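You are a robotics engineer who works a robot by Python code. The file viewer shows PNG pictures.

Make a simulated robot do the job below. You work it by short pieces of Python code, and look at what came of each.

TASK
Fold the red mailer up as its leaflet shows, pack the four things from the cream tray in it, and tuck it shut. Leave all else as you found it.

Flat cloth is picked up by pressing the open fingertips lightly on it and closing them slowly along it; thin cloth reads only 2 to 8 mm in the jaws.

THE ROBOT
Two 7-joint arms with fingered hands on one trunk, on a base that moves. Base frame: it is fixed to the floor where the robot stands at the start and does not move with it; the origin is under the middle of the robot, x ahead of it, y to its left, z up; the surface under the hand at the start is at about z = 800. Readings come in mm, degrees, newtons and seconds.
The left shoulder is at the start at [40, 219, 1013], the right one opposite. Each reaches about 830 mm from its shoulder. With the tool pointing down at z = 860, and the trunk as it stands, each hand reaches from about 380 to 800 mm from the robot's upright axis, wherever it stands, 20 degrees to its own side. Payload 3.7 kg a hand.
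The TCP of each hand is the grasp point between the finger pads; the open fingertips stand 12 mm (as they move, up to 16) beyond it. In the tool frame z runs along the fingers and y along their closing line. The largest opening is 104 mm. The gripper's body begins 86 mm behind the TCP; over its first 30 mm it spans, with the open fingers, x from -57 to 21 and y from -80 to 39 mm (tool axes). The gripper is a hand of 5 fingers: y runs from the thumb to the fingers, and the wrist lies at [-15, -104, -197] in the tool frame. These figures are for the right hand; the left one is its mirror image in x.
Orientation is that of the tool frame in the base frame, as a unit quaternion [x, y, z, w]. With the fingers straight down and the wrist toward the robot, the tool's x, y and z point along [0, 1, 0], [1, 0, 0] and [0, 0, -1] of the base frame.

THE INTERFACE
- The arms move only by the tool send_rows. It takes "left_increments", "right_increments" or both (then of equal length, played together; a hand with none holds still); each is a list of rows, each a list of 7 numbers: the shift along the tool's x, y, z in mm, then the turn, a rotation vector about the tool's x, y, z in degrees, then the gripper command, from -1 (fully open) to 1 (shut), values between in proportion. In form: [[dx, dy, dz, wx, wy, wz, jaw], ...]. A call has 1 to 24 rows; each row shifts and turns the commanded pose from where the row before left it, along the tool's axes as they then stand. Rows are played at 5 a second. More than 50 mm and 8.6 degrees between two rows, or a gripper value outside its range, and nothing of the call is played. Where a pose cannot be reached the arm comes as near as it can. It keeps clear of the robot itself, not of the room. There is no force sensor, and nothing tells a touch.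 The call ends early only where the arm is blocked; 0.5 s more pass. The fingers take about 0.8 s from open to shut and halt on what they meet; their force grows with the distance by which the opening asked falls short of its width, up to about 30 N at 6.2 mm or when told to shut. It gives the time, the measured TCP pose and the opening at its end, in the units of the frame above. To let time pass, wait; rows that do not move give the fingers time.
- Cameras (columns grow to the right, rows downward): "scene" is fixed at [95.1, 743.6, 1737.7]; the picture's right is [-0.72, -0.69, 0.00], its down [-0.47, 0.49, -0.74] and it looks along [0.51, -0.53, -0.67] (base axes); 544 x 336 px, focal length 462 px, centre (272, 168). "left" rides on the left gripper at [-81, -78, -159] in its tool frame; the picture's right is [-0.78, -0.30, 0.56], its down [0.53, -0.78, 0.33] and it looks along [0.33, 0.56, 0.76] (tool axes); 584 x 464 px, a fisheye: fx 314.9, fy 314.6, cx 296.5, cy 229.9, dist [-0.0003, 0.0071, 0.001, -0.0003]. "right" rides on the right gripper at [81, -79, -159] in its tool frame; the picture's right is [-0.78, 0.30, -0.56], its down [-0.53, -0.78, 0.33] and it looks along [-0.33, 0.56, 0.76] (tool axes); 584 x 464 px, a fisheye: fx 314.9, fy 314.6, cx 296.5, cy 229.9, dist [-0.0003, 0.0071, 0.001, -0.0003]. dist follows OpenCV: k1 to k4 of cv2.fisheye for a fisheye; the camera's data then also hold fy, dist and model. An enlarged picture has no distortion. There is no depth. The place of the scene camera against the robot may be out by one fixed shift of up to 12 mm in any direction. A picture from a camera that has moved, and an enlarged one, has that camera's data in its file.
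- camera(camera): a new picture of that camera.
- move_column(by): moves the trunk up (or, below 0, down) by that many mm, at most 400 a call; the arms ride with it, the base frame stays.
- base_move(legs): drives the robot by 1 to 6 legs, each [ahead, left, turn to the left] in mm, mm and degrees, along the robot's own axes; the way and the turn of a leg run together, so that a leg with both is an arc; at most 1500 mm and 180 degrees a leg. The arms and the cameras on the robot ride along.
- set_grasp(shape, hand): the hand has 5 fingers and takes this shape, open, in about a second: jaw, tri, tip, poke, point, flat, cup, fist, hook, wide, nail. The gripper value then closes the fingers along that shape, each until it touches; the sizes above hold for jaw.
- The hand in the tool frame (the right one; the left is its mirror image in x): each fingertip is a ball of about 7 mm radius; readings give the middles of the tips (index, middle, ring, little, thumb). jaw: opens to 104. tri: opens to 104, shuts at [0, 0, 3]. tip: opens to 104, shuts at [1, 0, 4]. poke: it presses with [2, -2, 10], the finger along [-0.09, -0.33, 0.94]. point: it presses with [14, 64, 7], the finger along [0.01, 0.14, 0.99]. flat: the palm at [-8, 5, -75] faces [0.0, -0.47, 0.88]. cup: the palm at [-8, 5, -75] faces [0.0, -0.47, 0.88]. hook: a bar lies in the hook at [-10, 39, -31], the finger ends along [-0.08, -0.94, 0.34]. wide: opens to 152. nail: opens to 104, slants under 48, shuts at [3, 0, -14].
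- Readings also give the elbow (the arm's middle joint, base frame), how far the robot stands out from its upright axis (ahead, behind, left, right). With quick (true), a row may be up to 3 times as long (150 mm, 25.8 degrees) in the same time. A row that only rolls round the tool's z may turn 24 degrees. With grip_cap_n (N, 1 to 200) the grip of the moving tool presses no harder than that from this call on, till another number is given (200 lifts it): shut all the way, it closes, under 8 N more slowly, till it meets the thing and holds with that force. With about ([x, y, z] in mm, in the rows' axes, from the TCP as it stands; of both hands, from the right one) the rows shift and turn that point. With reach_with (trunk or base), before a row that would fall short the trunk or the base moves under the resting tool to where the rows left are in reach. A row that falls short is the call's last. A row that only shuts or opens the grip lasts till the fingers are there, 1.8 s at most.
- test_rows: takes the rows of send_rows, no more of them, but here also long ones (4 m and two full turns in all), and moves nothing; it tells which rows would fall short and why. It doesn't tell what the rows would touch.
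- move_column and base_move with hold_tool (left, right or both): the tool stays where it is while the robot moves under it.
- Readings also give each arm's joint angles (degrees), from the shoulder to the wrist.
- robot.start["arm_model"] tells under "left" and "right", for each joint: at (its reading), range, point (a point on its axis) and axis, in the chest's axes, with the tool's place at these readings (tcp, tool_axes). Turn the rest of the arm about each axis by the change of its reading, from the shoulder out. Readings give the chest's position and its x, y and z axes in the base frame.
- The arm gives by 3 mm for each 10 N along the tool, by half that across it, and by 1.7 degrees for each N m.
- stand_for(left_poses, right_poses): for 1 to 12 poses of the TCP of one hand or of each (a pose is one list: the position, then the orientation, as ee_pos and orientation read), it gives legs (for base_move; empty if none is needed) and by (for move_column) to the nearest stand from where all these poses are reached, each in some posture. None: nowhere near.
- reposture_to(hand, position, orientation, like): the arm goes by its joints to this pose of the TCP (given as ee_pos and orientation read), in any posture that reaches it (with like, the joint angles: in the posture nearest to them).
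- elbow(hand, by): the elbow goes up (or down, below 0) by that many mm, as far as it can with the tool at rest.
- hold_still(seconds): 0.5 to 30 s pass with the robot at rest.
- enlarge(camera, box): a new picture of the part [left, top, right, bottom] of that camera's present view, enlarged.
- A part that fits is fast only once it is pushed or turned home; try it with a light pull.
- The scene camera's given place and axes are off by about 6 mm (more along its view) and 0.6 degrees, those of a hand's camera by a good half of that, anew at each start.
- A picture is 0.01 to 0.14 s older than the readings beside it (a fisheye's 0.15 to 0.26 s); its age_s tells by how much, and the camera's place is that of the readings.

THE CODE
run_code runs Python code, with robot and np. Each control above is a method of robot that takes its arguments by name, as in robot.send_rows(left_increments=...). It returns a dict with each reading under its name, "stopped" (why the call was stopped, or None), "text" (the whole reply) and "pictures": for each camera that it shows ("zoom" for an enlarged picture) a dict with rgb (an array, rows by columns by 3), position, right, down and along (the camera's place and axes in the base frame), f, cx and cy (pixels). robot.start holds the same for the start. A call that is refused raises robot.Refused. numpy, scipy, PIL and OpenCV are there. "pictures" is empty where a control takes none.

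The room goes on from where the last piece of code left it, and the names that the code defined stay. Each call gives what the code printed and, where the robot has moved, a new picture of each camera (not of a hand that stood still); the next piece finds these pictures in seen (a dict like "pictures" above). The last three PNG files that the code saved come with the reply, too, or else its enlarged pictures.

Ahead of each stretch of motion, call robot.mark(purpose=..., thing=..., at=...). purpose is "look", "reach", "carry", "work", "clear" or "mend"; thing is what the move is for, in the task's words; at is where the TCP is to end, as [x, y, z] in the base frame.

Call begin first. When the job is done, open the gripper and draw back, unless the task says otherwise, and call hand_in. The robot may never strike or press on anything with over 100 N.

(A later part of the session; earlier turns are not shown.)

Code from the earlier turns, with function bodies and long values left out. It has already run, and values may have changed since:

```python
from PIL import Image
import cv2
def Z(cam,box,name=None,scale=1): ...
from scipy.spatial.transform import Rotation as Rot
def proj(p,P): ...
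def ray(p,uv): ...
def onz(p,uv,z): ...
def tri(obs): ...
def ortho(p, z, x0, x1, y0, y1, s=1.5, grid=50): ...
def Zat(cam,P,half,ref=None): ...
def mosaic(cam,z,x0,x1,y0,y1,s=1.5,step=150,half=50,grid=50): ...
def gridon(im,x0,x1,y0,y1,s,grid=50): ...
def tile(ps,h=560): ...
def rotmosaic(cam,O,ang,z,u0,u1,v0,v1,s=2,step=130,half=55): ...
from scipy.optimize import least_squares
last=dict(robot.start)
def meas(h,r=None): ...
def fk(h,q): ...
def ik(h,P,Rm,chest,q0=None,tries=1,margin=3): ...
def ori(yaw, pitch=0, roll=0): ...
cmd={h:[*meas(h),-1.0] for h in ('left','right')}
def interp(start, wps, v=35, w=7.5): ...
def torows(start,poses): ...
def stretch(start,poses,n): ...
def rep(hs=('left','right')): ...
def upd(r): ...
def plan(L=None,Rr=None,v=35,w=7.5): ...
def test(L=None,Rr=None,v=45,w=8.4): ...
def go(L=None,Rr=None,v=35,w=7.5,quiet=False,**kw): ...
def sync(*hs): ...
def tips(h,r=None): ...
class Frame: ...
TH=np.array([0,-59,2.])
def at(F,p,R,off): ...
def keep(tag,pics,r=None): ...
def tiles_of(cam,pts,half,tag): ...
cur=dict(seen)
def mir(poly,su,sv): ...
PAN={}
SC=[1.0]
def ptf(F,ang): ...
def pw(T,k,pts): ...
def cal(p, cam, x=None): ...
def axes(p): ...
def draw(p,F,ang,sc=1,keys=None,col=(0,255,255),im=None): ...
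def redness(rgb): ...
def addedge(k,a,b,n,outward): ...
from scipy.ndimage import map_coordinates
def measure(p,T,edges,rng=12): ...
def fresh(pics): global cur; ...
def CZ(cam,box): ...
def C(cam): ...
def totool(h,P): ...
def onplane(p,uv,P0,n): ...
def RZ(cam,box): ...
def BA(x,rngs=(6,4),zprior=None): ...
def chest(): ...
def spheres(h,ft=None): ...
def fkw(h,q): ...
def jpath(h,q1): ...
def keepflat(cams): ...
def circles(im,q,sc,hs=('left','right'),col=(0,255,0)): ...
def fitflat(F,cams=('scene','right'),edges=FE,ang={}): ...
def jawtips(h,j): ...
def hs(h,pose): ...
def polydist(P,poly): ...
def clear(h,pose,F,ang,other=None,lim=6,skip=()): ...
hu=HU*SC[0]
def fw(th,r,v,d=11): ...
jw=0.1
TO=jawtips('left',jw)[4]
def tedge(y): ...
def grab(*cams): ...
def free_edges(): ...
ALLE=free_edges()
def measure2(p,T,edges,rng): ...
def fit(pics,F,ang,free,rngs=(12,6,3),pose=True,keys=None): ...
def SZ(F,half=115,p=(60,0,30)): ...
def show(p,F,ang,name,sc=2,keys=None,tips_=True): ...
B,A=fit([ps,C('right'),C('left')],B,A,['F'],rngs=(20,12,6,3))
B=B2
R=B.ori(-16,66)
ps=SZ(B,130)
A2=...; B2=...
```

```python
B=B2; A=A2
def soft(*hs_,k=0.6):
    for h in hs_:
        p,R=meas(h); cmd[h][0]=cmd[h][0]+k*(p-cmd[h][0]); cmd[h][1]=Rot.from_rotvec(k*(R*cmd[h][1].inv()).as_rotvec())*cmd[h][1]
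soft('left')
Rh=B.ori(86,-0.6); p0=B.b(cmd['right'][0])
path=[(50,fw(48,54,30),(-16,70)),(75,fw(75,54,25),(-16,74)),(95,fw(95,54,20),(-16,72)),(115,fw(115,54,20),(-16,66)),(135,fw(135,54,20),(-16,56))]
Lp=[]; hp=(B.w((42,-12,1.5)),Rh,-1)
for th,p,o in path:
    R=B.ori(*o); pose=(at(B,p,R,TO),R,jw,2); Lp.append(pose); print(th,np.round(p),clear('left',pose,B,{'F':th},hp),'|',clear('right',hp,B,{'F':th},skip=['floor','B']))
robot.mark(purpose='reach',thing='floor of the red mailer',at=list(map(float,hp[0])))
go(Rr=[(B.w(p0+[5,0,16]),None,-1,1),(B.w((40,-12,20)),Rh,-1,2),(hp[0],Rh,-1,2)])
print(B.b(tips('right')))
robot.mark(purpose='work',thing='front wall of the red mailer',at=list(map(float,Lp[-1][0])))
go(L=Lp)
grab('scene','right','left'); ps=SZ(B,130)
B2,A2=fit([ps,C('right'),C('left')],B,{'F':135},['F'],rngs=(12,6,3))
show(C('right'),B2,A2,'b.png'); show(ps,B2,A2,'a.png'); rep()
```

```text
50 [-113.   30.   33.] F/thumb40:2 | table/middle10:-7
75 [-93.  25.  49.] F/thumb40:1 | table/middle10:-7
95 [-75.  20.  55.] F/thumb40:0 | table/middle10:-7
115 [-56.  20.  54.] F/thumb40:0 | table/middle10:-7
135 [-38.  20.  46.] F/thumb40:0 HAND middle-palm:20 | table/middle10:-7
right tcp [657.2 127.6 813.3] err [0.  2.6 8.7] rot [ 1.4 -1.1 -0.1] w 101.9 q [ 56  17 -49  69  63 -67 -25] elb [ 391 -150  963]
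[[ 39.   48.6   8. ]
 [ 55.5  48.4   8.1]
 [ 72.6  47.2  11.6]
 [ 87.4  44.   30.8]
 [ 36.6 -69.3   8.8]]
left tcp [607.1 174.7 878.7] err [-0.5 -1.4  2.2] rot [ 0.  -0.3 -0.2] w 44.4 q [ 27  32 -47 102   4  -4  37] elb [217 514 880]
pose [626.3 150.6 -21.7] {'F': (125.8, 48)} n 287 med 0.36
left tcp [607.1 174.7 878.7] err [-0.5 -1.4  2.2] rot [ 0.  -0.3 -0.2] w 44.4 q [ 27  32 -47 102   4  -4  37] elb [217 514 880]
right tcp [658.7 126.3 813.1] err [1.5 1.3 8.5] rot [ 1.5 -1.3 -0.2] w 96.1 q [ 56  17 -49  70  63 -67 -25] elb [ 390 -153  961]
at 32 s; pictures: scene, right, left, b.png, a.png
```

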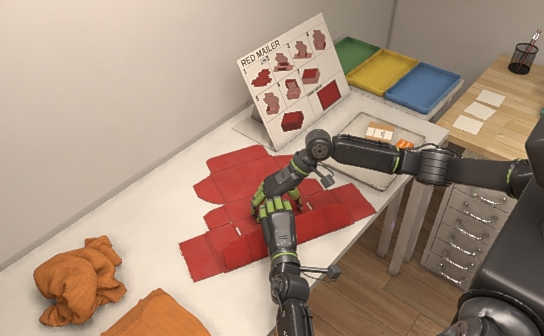

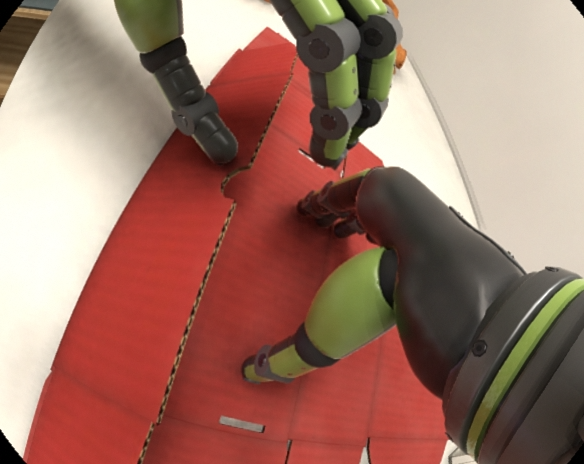

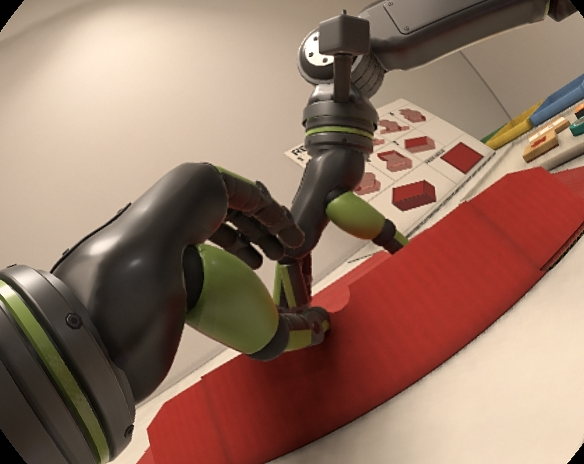

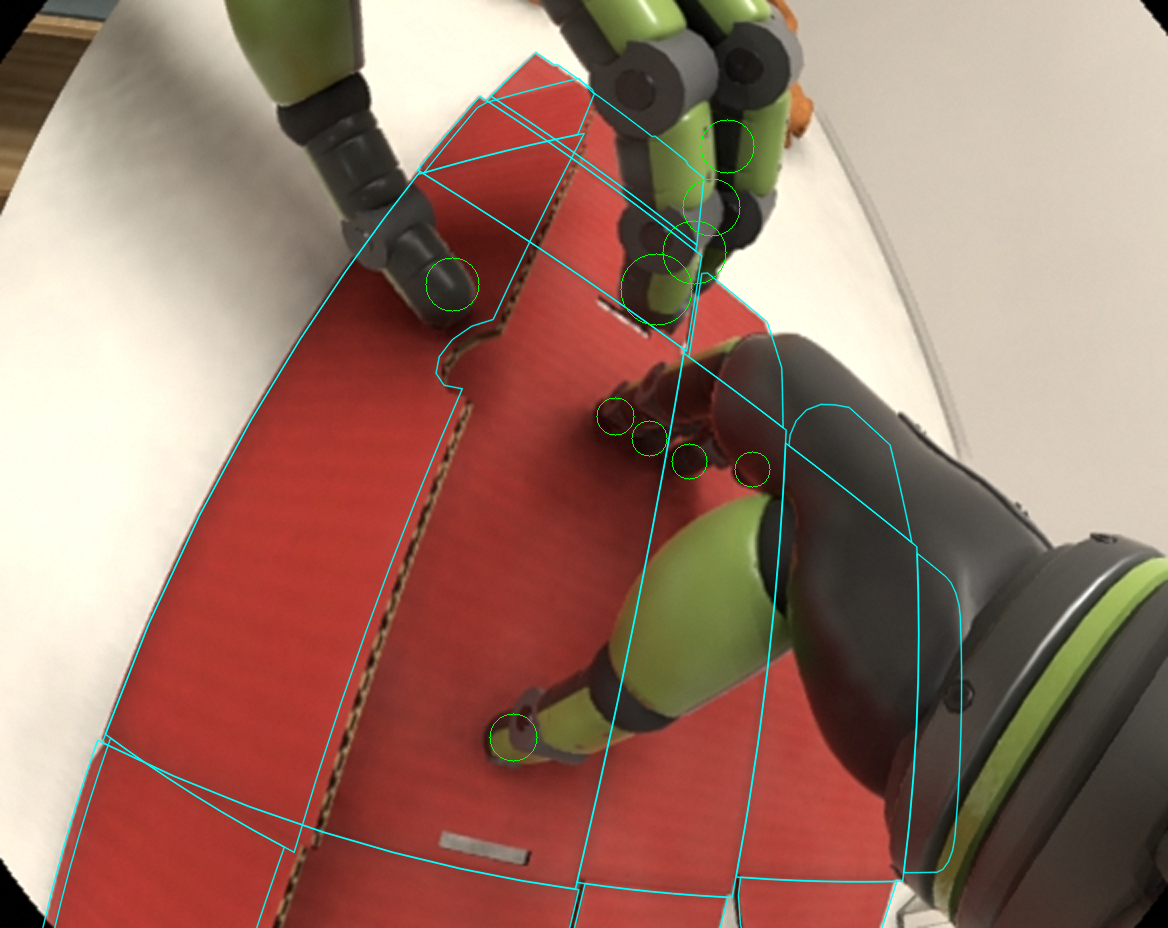

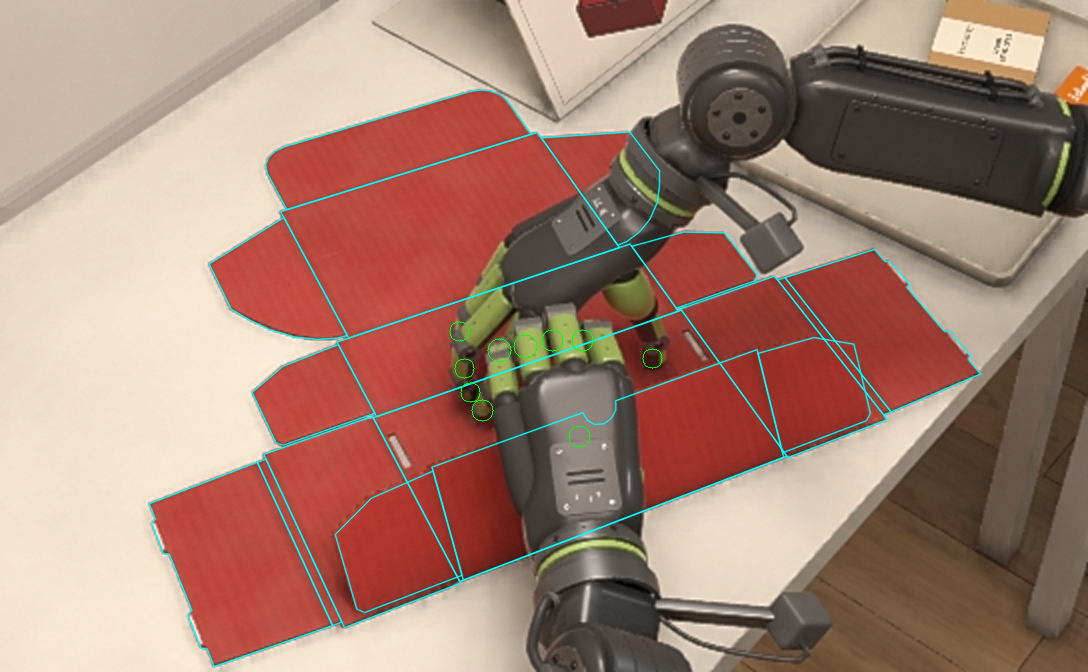

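```python
B=B2
HZ=-1.25
def ptf(F,ang):
    T={}
    for k,(par,hp,ax,poly) in PAN.items():
        if par is None: T[k]=(F.R.as_matrix(),F.o); continue
        Rp,tp=T[par]; Ri=Rot.from_rotvec(np.radians(ang.get(k,0))*np.array([ax[0],ax[1],0.])).as_matrix(); h=np.array([hp[0]*SC[0],hp[1]*SC[0],HZ])
        T[k]=(Rp@Ri,Rp@(h-Ri@h)+tp)
    return T
Lp=[]
for th,p,o in [(105,fw(105,54,20),(-16,64)),(80,fw(80,54,20),(-16,66)),(60,fw(60,56,20),(-16,66))]:
    R=B.ori(*o); Lp.append((at(B,p,R,TO),R,jw,2))
robot.mark(purpose='clear',thing='front wall of the red mailer',at=list(map(float,Lp[-1][0])))
go(L=Lp)
grab('scene','right','left'); ps=SZ(B,130)
for a0 in (70,85):
    B2,A2=fit([ps,C('right'),C('left')],B,{'F':a0},['F'],rngs=(12,6,3))
show(C('right'),B2,A2,'b.png')
```

```text
left tcp [542.1 201.2 874.9] err [-1.1 -1.  -0.9] rot [-0.  -0.2 -0.1] w 46.7 q [  6  31 -33 109  -1   8  31] elb [126 503 847]
pose [626.2 150.6 -21.7] {'F': (65.6, 16)} n 183 med 0.3
pose [626.1 150.6 -21.7] {'F': (98.6, 2)} n 160 med 0.34
at 34 s; pictures: scene, left, b.png
```

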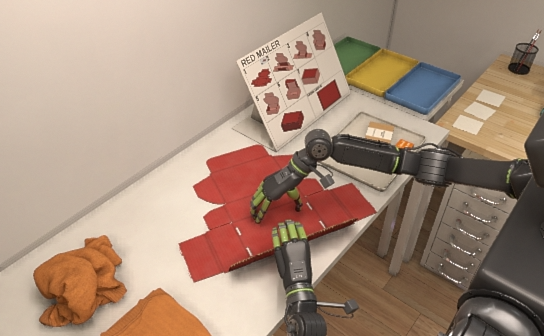

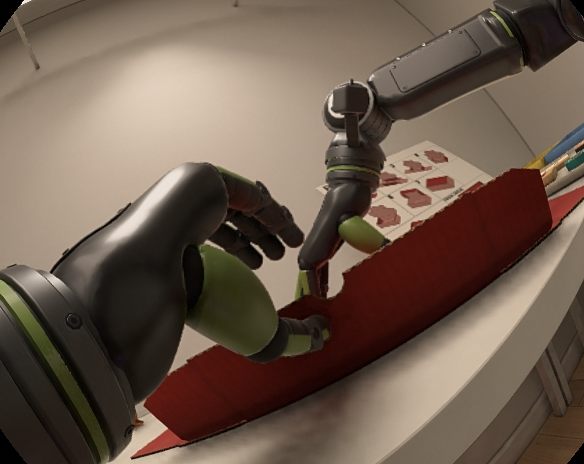

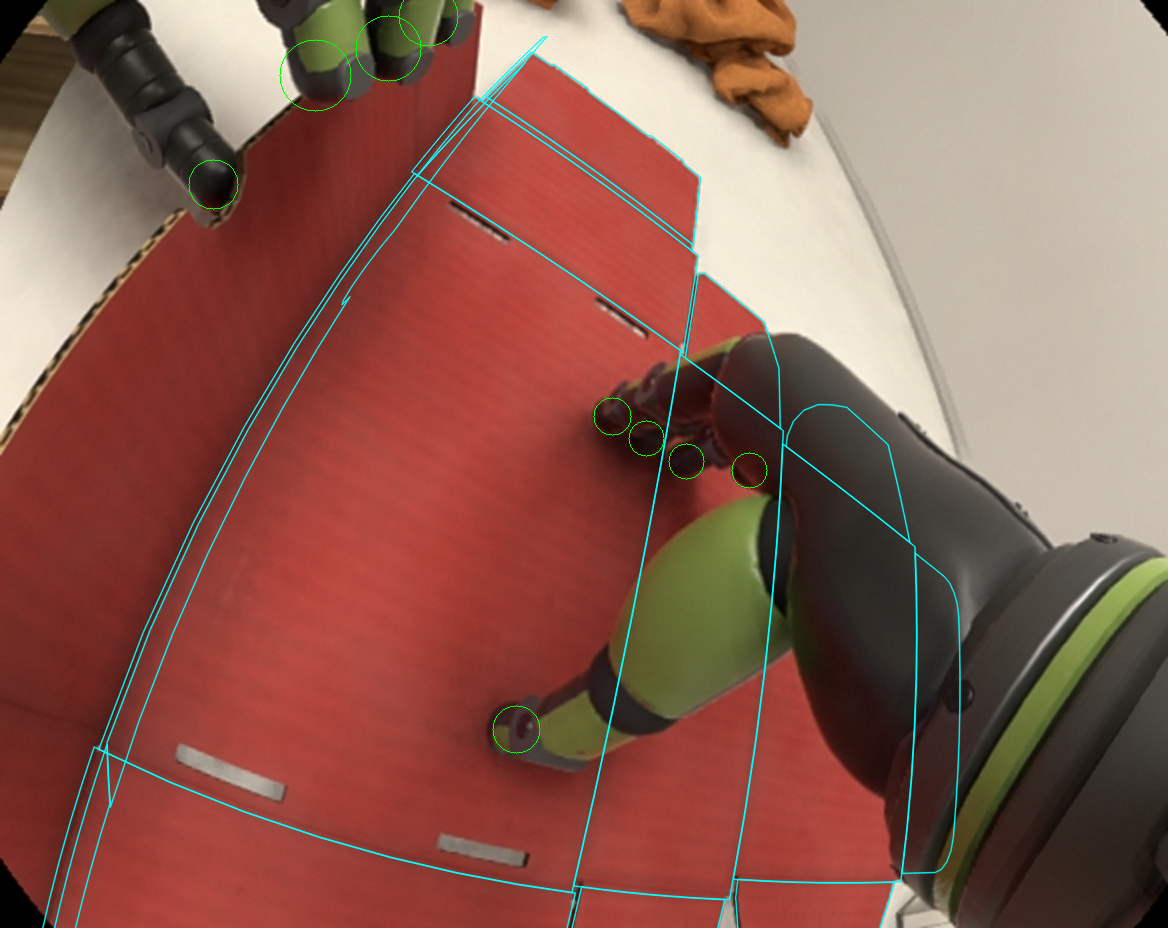

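```python
B,A=fit([ps,C('right'),C('left')],B,{'F':66},['F'],rngs=(6,3))
print(B.b(tips('left')),last['left_grip_width'])
q=CZ('left',[270,270,380,380]); q2=CZ('right',[40,30,180,170]); Image.fromarray(tile([q,q2])).save('a.png')
show(C('right'),B,A,'b.png')
```

```text
pose [626.2 150.6 -21.7] {'F': (65.6, 16)} n 183 med 0.3
[[ -83.9    4.9   97.7]
 [ -78.1   22.    99.2]
 [ -77.8   38.8  100.7]
 [ -82.3   56.6  106.4]
 [-106.6   18.8   41. ]] 46.7
at 36 s; pictures: a.png, b.png
```

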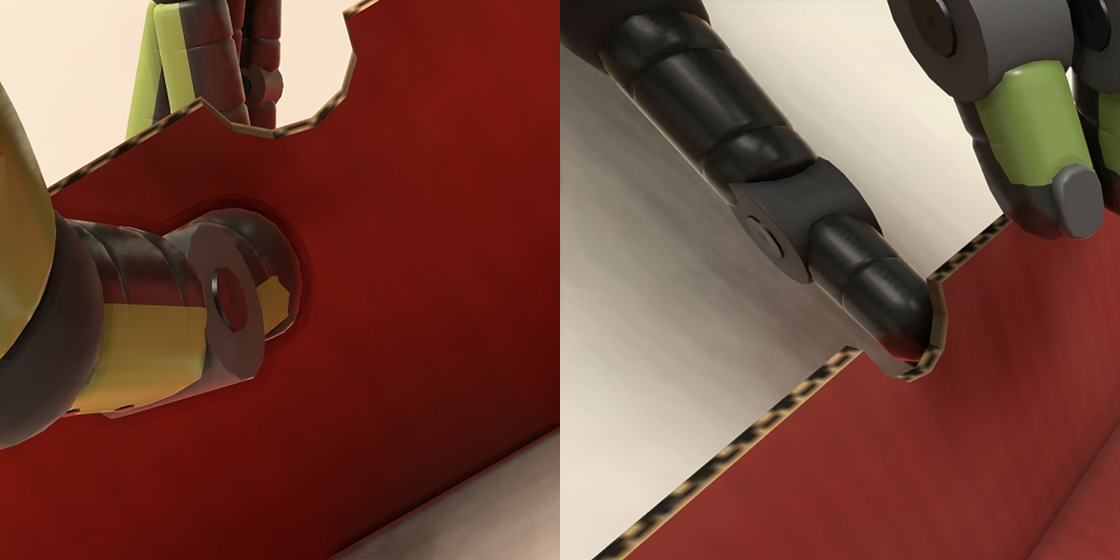

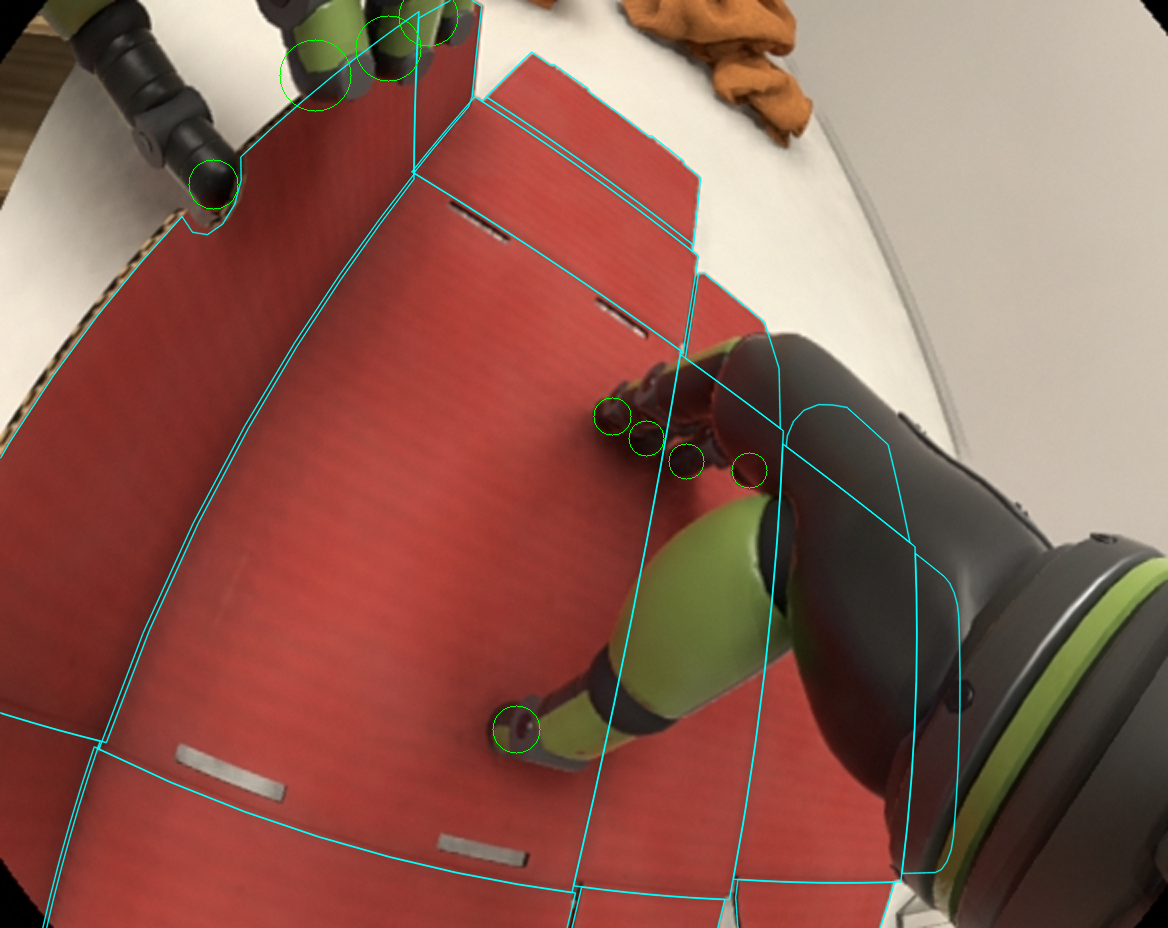

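```python
soft('left')
Lp=[]
for th,o,j in [(85,(-16,68),0.1),(110,(-16,66),0.1),(132,(-16,60),0.5),(152,(-16,54),0.85),(166,(-16,50),0.85),(174,(-16,48),0.85)]:
    R=B.ori(*o); p=fw(th,50,28,d=10.5); p=(p[0],p[1],p[2]+HZ); pose=(at(B,p,R,jawtips('left',j)[4]),R,j,2); Lp.append(pose); print(th,np.round(p),clear('left',pose,B,{'F':th},cmd['right']))
r=test(L=Lp)
robot.mark(purpose='work',thing='front wall of the red mailer',at=list(map(float,Lp[-1][0])))
go(L=Lp[:5])
grab('scene','right','left'); ps=SZ(B,130)
B2,A2=fit([ps,C('right'),C('left')],B,{'F':165},['F'],rngs=(8,6,3))
show(C('right'),B2,{'F':165},'b.png'); show(C('left'),B2,{'F':165},'a.png'); rep(); print(B2.b(tips('left')))
```

```text
85 [-84.  28.  48.] F/thumb40:1
110 [-62.  28.  49.] F/thumb40:1
132 [-43.  28.  43.] F/thumb40:1
152 [-30.  28.  31.] F/thumb40:1
166 [-23.  28.  21.] F/thumb40:1 HAND middle-index:23
174 [-20.  28.  14.] F/thumb40:1 HAND middle-index:20
every row is in reach
left fingertips at the last pose, as now bent (base frame): [[637.0, 160.0, 848.0], [648.0, 173.0, 848.0], [656.0, 187.0, 851.0], [659.0, 204.0, 861.0], [607.0, 190.0, 802.0]]
left tcp [616.2 178.8 842.9] err [-3.3 -3.   7.8] rot [-0.4 -0.9 -0.3] w 8.5 q [ 29  32 -50  97   4  -6  37] elb [228 510 884]
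pose [631.  147.6 -20.7] {'F': (56.4, 16)} n 238 med 0.53
left tcp [616.2 178.8 842.9] err [-3.3 -3.   7.8] rot [-0.4 -0.9 -0.3] w 8.5 q [ 29  32 -50  97   4  -6  37] elb [228 510 884]
right tcp [657.3 127.7 813.7] err [0.1 2.7 9.1] rot [ 1.3 -1.3 -0.4] w 94.7 q [ 56  17 -49  69  63 -67 -25] elb [ 392 -151  961]
[[-19.1  16.8  43.8]
 [-14.1  31.8  45.5]
 [-10.2  46.9  46.3]
 [-15.4  64.4  55.3]
 [-25.   23.9  43.2]]
at 39 s; pictures: scene, left, b.png, a.png
```

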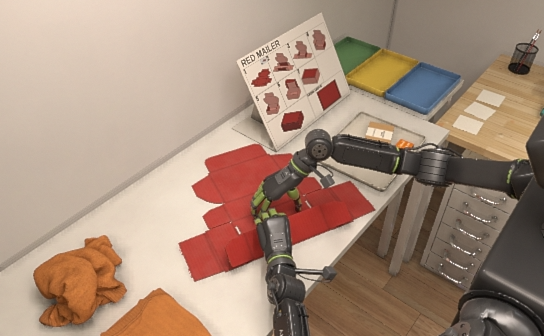

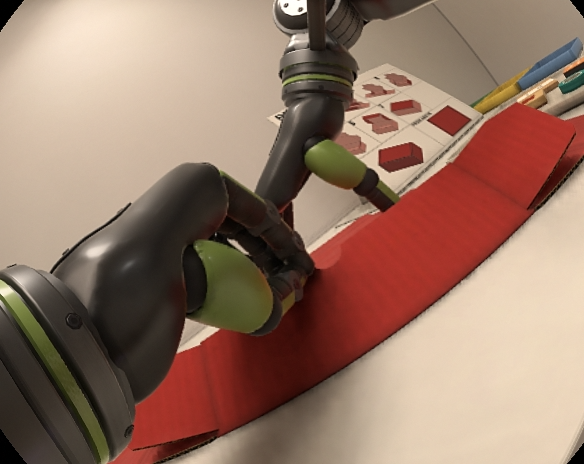

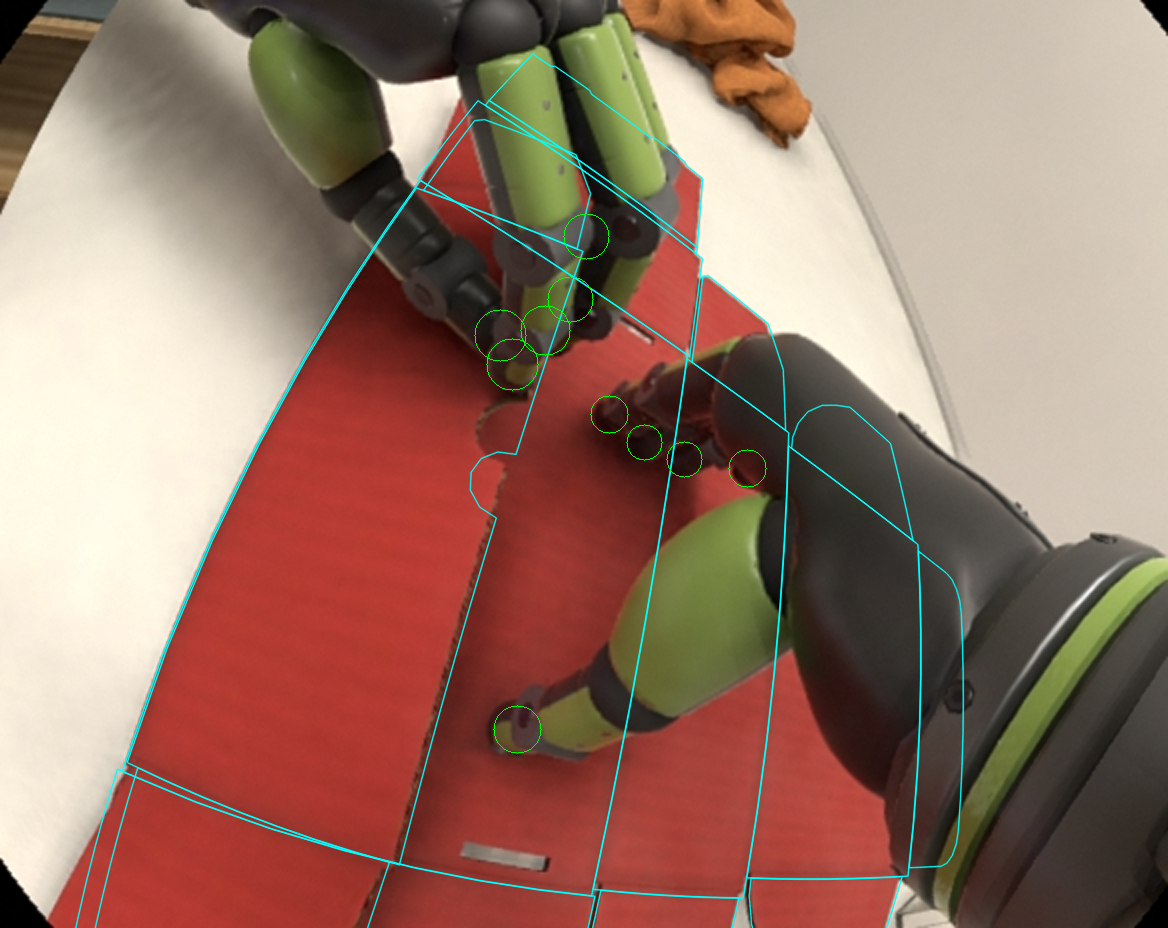

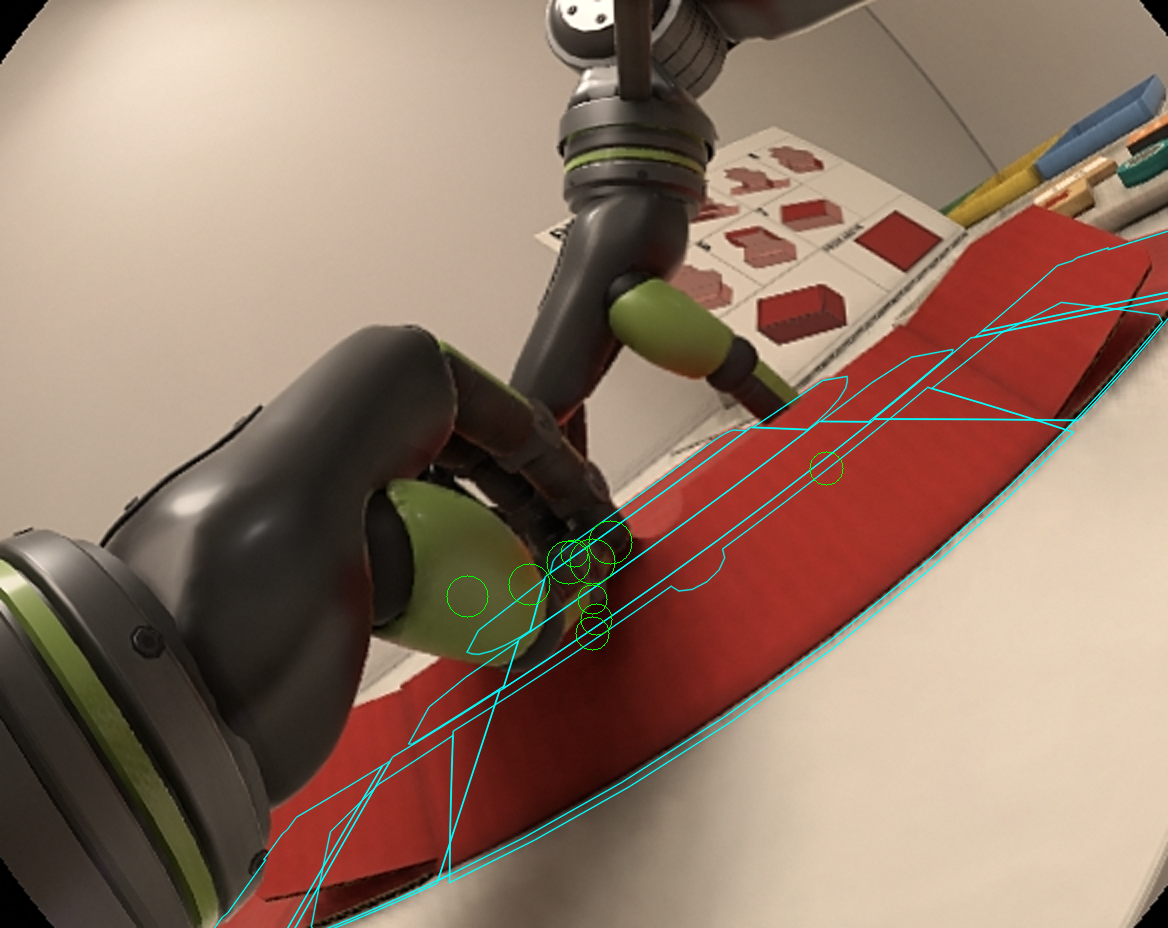

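```python
B=B2
for a in (138,143,148):
    pass
im=draw(C('left'),B,{'F':143},2,keys=['F']); im=draw(C('left'),B,{'F':135},2,keys=['F'],col=(255,255,0),im=im); Image.fromarray(im).save('a.png')
Lp=[]
for th,o,j in [(135,(-16,56),0.8),(105,(-16,62),0.5),(78,(-16,64),0.1),(62,(-16,64),0.1)]:
    R=B.ori(*o); p=fw(th,52,28,d=11); Lp.append((at(B,p,R,jawtips('left',j)[4]),R,j,2))
robot.mark(purpose='clear',thing='front wall of the red mailer',at=list(map(float,Lp[-1][0])))
go(L=Lp)
grab('scene','right','left'); ps=SZ(B,130)
for a0 in (68,76):
    B2,A2=fit([ps,C('right'),C('left')],B,{'F':a0},['F','eFL','eFR'],rngs=(12,6,3))
show(C('right'),B2,A2,'b.png'); show(ps,B2,A2,'c.png')
```

```text
left tcp [554.1 201.4 873.5] err [ 0.3 -1.9  0.3] rot [0.1 0.1 0.1] w 45.9 q [  8  30 -33 108  -2   5  32] elb [135 504 849]
pose [630.8 148.3 -20.8] {'F': (75.0, 21), 'eFL': (-7.5, 6), 'eFR': (-7.2, 9)} n 196 med 0.3
pose [630.8 148.3 -20.8] {'F': (75.0, 21), 'eFL': (-7.5, 6), 'eFR': (-7.2, 9)} n 196 med 0.3
at 42 s; pictures: scene, left, a.png, b.png, c.png
```

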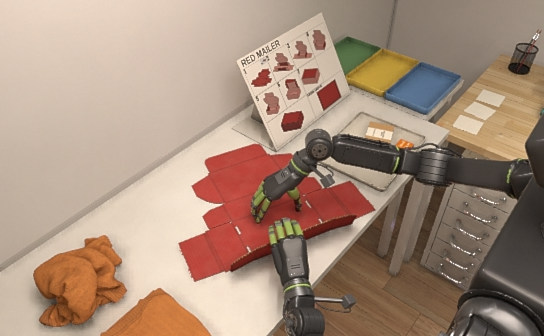

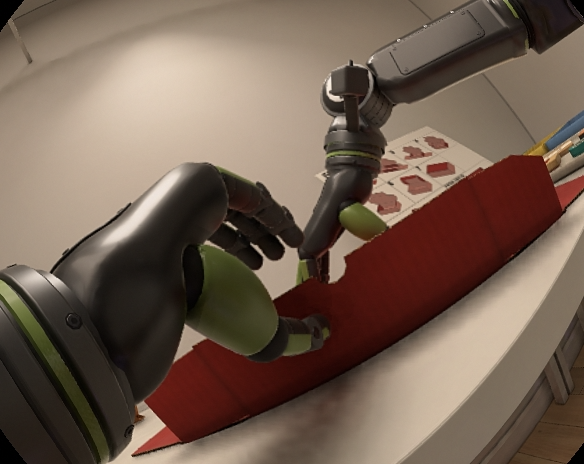

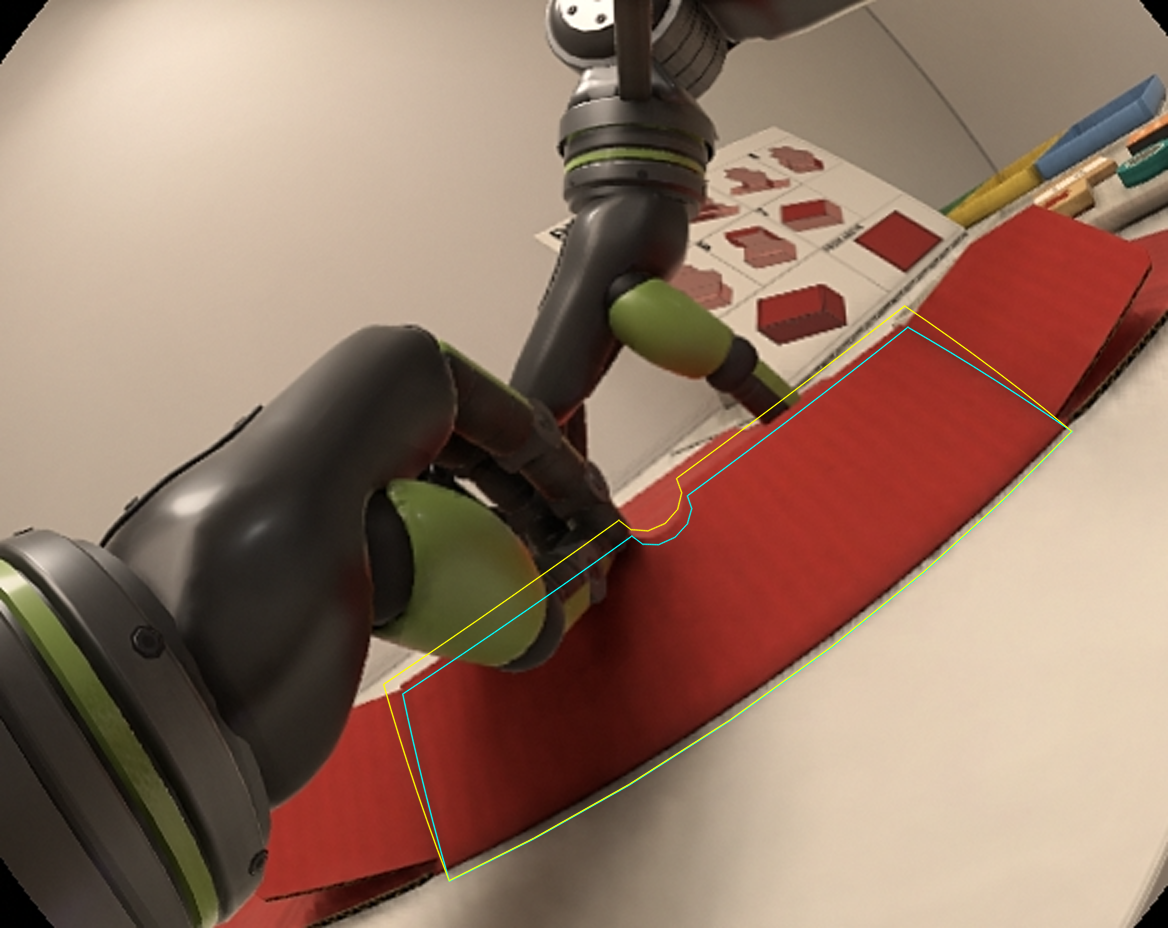

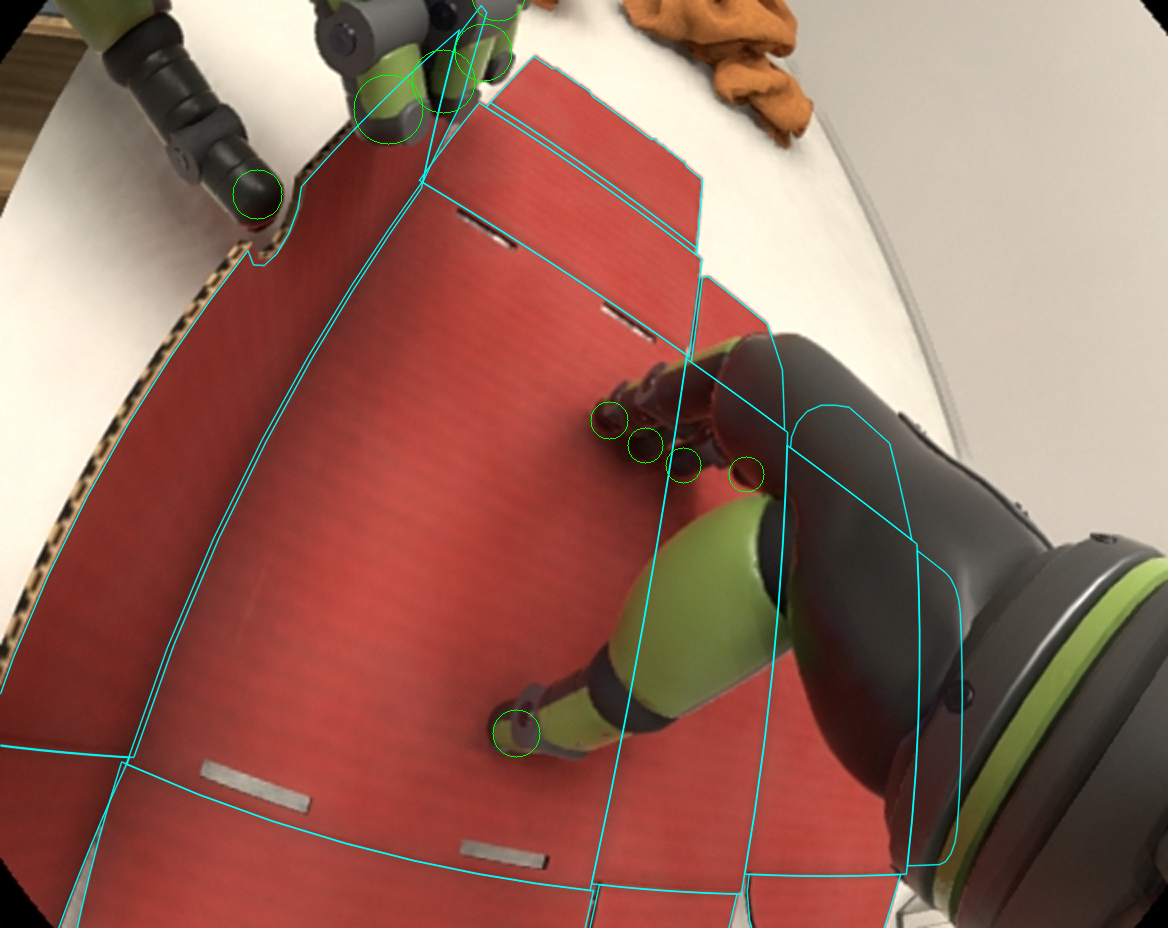

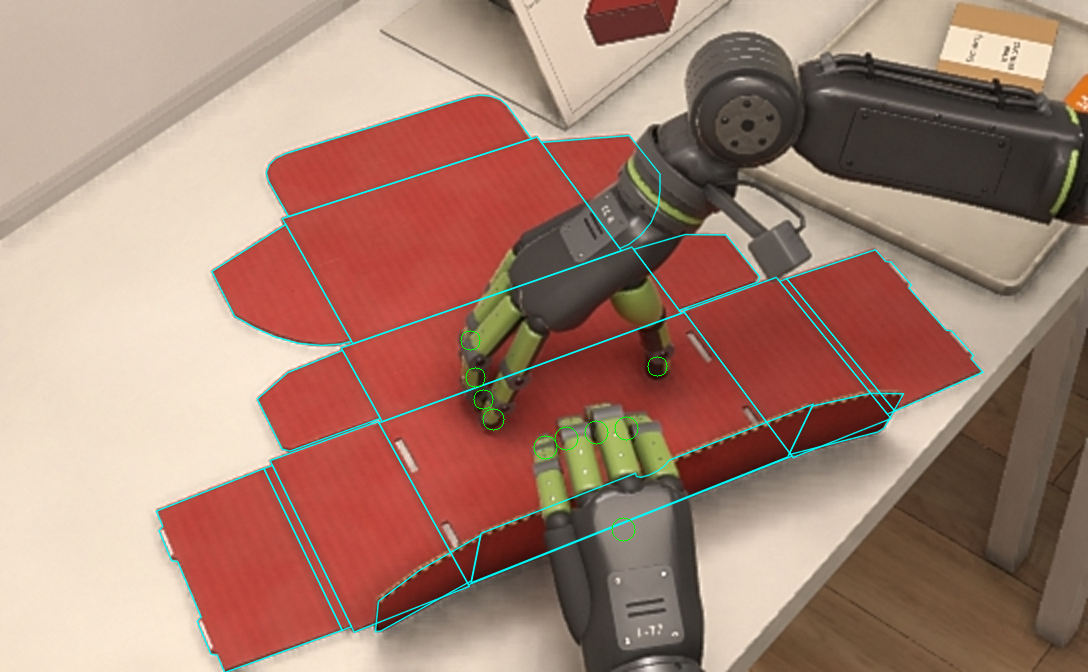

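```python
B=B2; A=A2; soft('left')
def bw(th,r,v,d=11):
    t=np.radians(th); return (hu+r*np.cos(t)+d*np.sin(t),v,r*np.sin(t)-d*np.cos(t)+HZ)
cp,ch=chest()
hl=(B.w((-94,15,8)),B.ori(0,-0.6),-1)
for th in (120,130,135,140): print(th,clear('left',hl,B,dict(A,B=th),lim=10))
for dx,dy,dz in [(75,-20,0),(90,0,0),(90,0,-50)]:
    c2=(cp+[dx,dy,dz],ch); print(dx,dy,dz)
    for nm,h,p,o,off in [('hold','left',(-94,15,8),(0,0),(0,0,0)),('scoop','right',(190,-160,8),(70,25),(0,-25,-8)),('under','right',(170,-90,20),(95,45),TH),('p90','right',bw(90,60,-90),(108,40),TH),('p140','right',bw(140,60,-90),(105,25),TH),
        ('scoopR','right',(0,-260,6),(90,25),TH),('scoopL','left',(0,260,6),(-70,25),TH),('pinchL','left',(0,105,50),(-90,0),(0,0,0)),('pinchR','right',(0,-105,50),(90,0),(0,0,0))]:
        R=B.ori(*o); e,q,pts=ik(h,at(B,p,R,np.array(off)),R,c2,q0=[50,40,-30,100,70,-80,0]); print('  ',nm,round(e,1),q.round(),'elbow',pts[3].round())
q=CZ('scene',[255,125,345,200]); Image.fromarray(gridon(ortho(q,801,640,900,-220,60,s=3,grid=0),640,900,-220,60,3,20)).save('a.png')
```

```text
120 floor/middle10:-4 F/palm53:8 table/middle10:-1
130 floor/middle10:-4 F/palm53:8 table/middle10:-1
135 floor/middle10:-4 F/palm53:8 tuck/wrist66:7 table/middle10:-1
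140 floor/middle10:-4 F/palm53:8 lid/palm61:4 tuck/wrist66:-16 table/middle10:-1
75 -20 0
   hold 0.0 [ 30.  27. -46. 124.  24. -88.  34.] elbow [312. 469. 881.]
   scoop 0.0 [ 35.  31. -23.  75.  78. -51. -45.] elbow [ 379. -256.  909.]
   under 0.0 [ 45.  14.  -9.  51.  96. -74. -81.] elbow [ 432. -170.  920.]
   p90 0.0 [ 39.  18. -16.  76.  97. -79. -66.] elbow [ 406. -190.  900.]
   p140 0.0 [ 38.  24. -30.  92.  85. -70. -47.] elbow [ 398. -219.  904.]
   scoopR 0.0 [  8.  56. -18. 114.  99. -48. -49.] elbow [ 257. -369.  947.]
   scoopL 9.7 [  73.   17.  -44.    8.  106.  -97. -108.] elbow [ 456.  423. 1046.]
   pinchL 0.0 [  63.   15.  -41.   55.   82. -102.  -84.] elbow [441. 415. 996.]
   pinchR 0.0 [ 44.  34. -43. 109.  66. -78. -13.] elbow [ 402. -266.  939.]
90 0 0
   hold 0.0 [ 30.  25. -49. 125.  21. -91.  36.] elbow [329. 475. 875.]
   scoop 0.0 [ 33.  36. -23.  79.  82. -50. -45.] elbow [ 380. -259.  913.]
   under 0.0 [ 42.  17.  -8.  57.  97. -75. -79.] elbow [ 432. -165.  909.]
   p90 0.0 [ 36.  21. -14.  80.  98. -80. -65.] elbow [ 408. -185.  893.]
   p140 0.0 [ 35.  28. -28.  97.  87. -71. -47.] elbow [ 398. -217.  901.]
   scoopR 0.0 [  1.  59. -12. 116. 103. -48. -53.] elbow [ 251. -360.  957.]
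   scoopL 0.0 [  65.   17.  -21.   23.   87.  -99. -100.] elbow [ 457.  449. 1009.]
   pinchL 0.0 [  61.   16.  -42.   61.   83. -101.  -79.] elbow [450. 437. 985.]
   pinchR 0.0 [ 41.  38. -41. 113.  68. -78. -13.] elbow [ 401. -266.  940.]
90 0 -50
   hold 0.0 [ 37.  24. -48. 129.  27. -99.  39.] elbow [362. 473. 847.]
   scoop 0.0 [ 36.  36. -20.  84.  78. -56. -38.] elbow [ 388. -262.  873.]
   under 0.0 [ 44.  19.  -8.  63.  97. -75. -71.] elbow [ 438. -174.  869.]
   p90 0.0 [ 40.  22. -14.  84.  99. -81. -57.] elbow [ 423. -190.  859.]
   p140 0.0 [ 41.  28. -27.  99.  88. -74. -40.] elbow [ 417. -218.  869.]
   scoopR 0.0 [  3.  54.  -2. 120.  98. -60. -43.] elbow [ 257. -345.  887.]
   scoopL 0.0 [  64.   19.  -21.   34.   90. -101.  -90.] elbow [452. 462. 959.]
   pinchL 0.0 [  65.   16.  -40.   63.   85. -105.  -74.] elbow [460. 438. 956.]
   pinchR 0.0 [ 47.  38. -39. 115.  72. -84.  -9.] elbow [ 421. -262.  909.]
at 44 s; pictures: a.png
```

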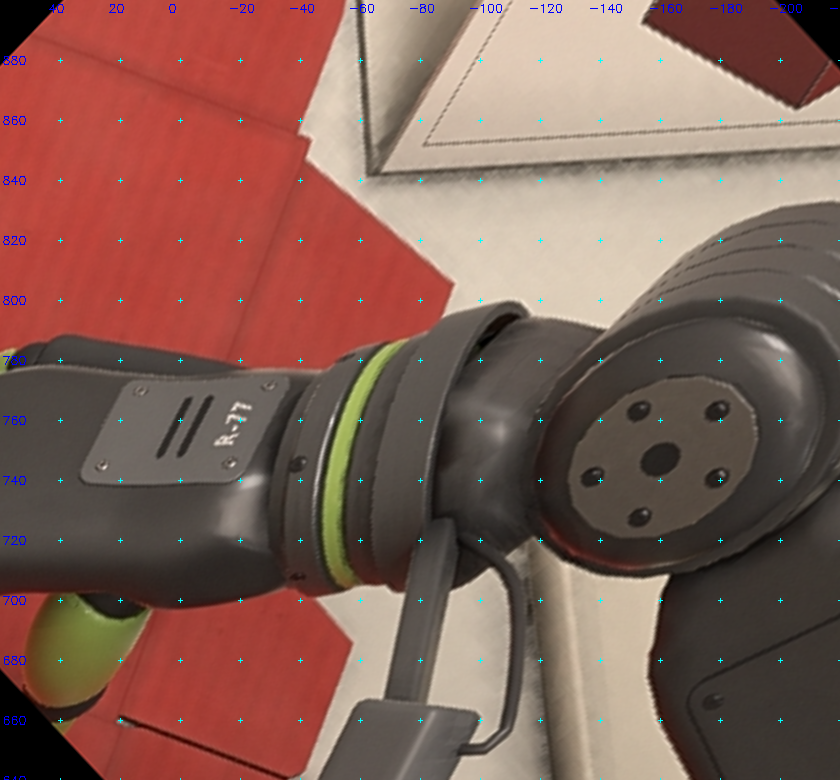

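```python
D=np.array([90*np.cos(np.radians(3.9)),90*np.sin(np.radians(3.9)),0])
Lw=[(B.w((-120,15,105)),B.ori(-8,35),-0.5),(B.w((-94,15,100))-D,B.ori(0,0),-1)]
Rw=[(cmd['right'][0]+[0,0,40],None,-1,2),(B.w((185,-150,70))-D,B.ori(70,15),-1)]
r=test(L=Lw,Rr=Rw)
if 'every row' in r['text']:
    robot.mark(purpose='reach',thing='back wall of the red mailer',at=list(map(float,B.w((185,-150,70)))))
    go(L=Lw,Rr=Rw)
    r=upd(robot.base_move(legs=[[90,0,0]])); sync()
    r=upd(robot.set_grasp(shape='nail',hand='right')); print(r['text']); soft('left','right',k=0.5)
```

```text
every row is in reach
left fingertips at the last pose, as now bent (base frame): [[484.0, 173.0, 898.0], [491.0, 188.0, 898.0], [498.0, 204.0, 901.0], [505.0, 218.0, 914.0], [430.0, 200.0, 899.0]]
right fingertips at the last pose, as now bent (base frame): [[693.0, -17.0, 885.0], [707.0, -27.0, 885.0], [719.0, -39.0, 888.0], [726.0, -54.0, 906.0], [625.0, -103.0, 857.0]]
left tcp [459.1 188.8 901.2] err [ 0.6 -0.8 -1.9] rot [-0.2 -0.3 -0.1] w 103.0 q [  45   22  -48  131   33 -105   44] elb [306 470 919]
right tcp [658.7 -64.  874.1] err [-1.9 -0.3  1. ] rot [0.  0.2 0.1] w 103.7 q [ 43  44 -31  88  78 -60 -27] elb [ 304 -293  960]
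t: 51.6
left_ee_pos: [547.4, 195.6, 901.9]
left_orientation: [0.823, 0.568, -0.002, 0.0]
left_grip_width: 103.0
left_shape: jaw
left_fingertips: [[-6.2, 56.9, 3.3], [10.7, 59.5, 4.4], [28.1, 60.3, -0.1], [43.1, 53.7, -17.4], [-0.2, -58.4, 1.9]]
left_joint angles: [45.4, 21.9, -48.4, 130.4, 33.3, -105.5, 43.9]
left_elbow: [393.4, 475.2, 922.0]
right_ee_pos: [748.0, -56.5, 874.9]
right_orientation: [0.344, 0.93, 0.123, 0.044]
right_grip_width: 101.6
right_shape: nail
right_fingertips: [[0.0, 56.2, 3.0], [-9.2, -3.8, -42.0], [-24.5, -8.5, -49.6], [-38.3, -9.0, -56.0], [0.3, -58.6, 2.3]]
right_joint angles: [42.5, 44.4, -30.6, 88.4, 77.7, -60.2, -26.8]
right_elbow: [397.7, -285.1, 961.4]
trunk travel left (down, up): [-359.0, 112.0]
robot x, y, heading: [154.9, 129.9, 4.0]
stands out: [628.0, 369.0, 395.0, 511.0]
chest position: [157.4, 131.6, 1121.7]
chest axes: [[0.9975, 0.0701, -0.0019], [-0.0701, 0.9975, 0.001], [0.0019, -0.0009, 1.0]]
at 52 s; pictures: scene, right, left
```

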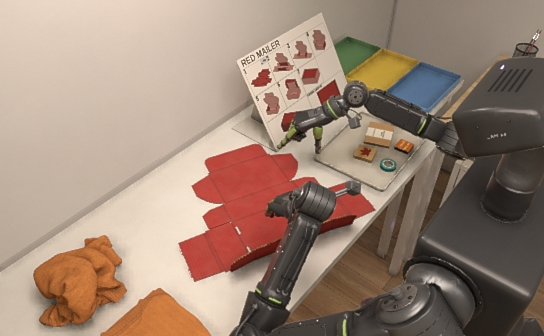

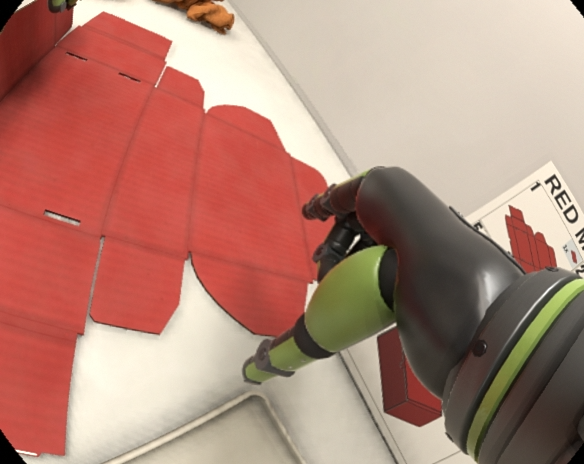

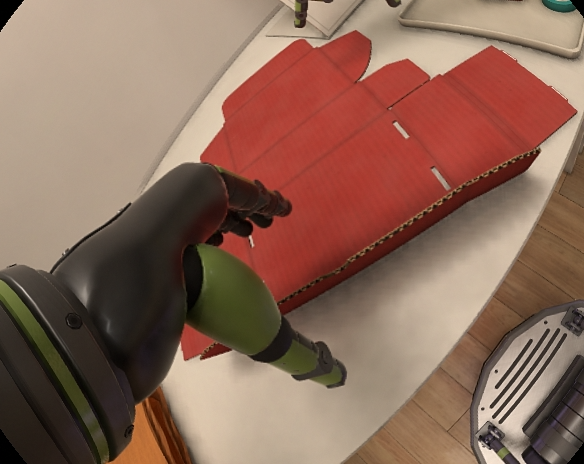

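```python
fresh(seen); ps=SZ(B,130)
B,A=fit([ps,C('right'),C('left')],B,A,['F','eFL','eFR'],rngs=(6,3))
Rs=B.ori(70,20)
Lw=[(B.w((-93,15,30)),B.ori(0,-2.5),-1,3),(B.w((-93,15,9)),B.ori(0,-2.5),-1,3)]
Rw=[(at(B,(184,-178,32),Rs,np.array([0,-28,-10.])),Rs,0.2,6)]
robot.mark(purpose='reach',thing='back wall of the red mailer',at=list(map(float,Rw[0][0])))
go(L=Lw,Rr=Rw)
print(np.array(last['right_fingertips'])); print(B.b(tips('right'))); print(B.b(tips('left')))
grab('left','right','scene')
def ZP(cam,P,half):
    uv=proj(cur[cam],P); k=0.62 if cam=='scene' else 1; H,W=cur[cam]['rgb'].shape[:2]
    return CZ(cam,[int(max(0,uv[0]-half)),int(max(0,uv[1]-half*k)),int(min(W,uv[0]+half)),int(min(H,uv[1]+half*k))])
t=tips('right'); m=(t[0]+t[4])/2
q1_=ZP('left',m,45); q2_=ZP('right',m,70); q3_=ZP('scene',m,40)
Image.fromarray(tile([circles(q1_['rgb'].copy(),q1_,1),circles(q2_['rgb'].copy(),q2_,1)],700)).save('a.png'); Image.fromarray(circles(cv2.resize(q3_['rgb'],None,fx=2,fy=2),q3_,2)).save('b.png')
```

```text
pose [631.1 148.1 -20.7] {'F': (76.0, 2), 'eFL': (-6.6, 6), 'eFR': (-7.7, 5)} n 284 med 0.5
left tcp [548.  195.7 815.8] err [-1.3  0.8  3.7] rot [-0.1 -1.   0. ] w 102.1 q [ 36  25 -54 125  24 -92  42] elb [352 488 891]
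right tcp [759.5 -60.9 832.7] err [-0.3 -0.1 -2.6] rot [0.1 0.1 0.2] w 43.2 q [ 37  42 -28  83  82 -53 -38] elb [ 382 -279  938]
[[  0.7  28.5 -14.8]
 [ -9.5  -4.1 -46.9]
 [-25.   -6.8 -55.5]
 [-36.5  -7.9 -62.3]
 [  0.7 -30.2 -14.7]]
[[ 200.6 -129.6   53.3]
 [ 196.2 -172.2   72.3]
 [ 208.9 -182.6   79.4]
 [ 218.6 -189.7   85.4]
 [ 181.9 -181.5   33.1]]
[[ -37.7    9.1    7.9]
 [ -35.3   26.     8.2]
 [ -34.3   43.4   11.3]
 [ -40.4   58.3   28.9]
 [-153.    15.    12.4]]
at 53 s; pictures: scene, right, left, a.png, b.png
```

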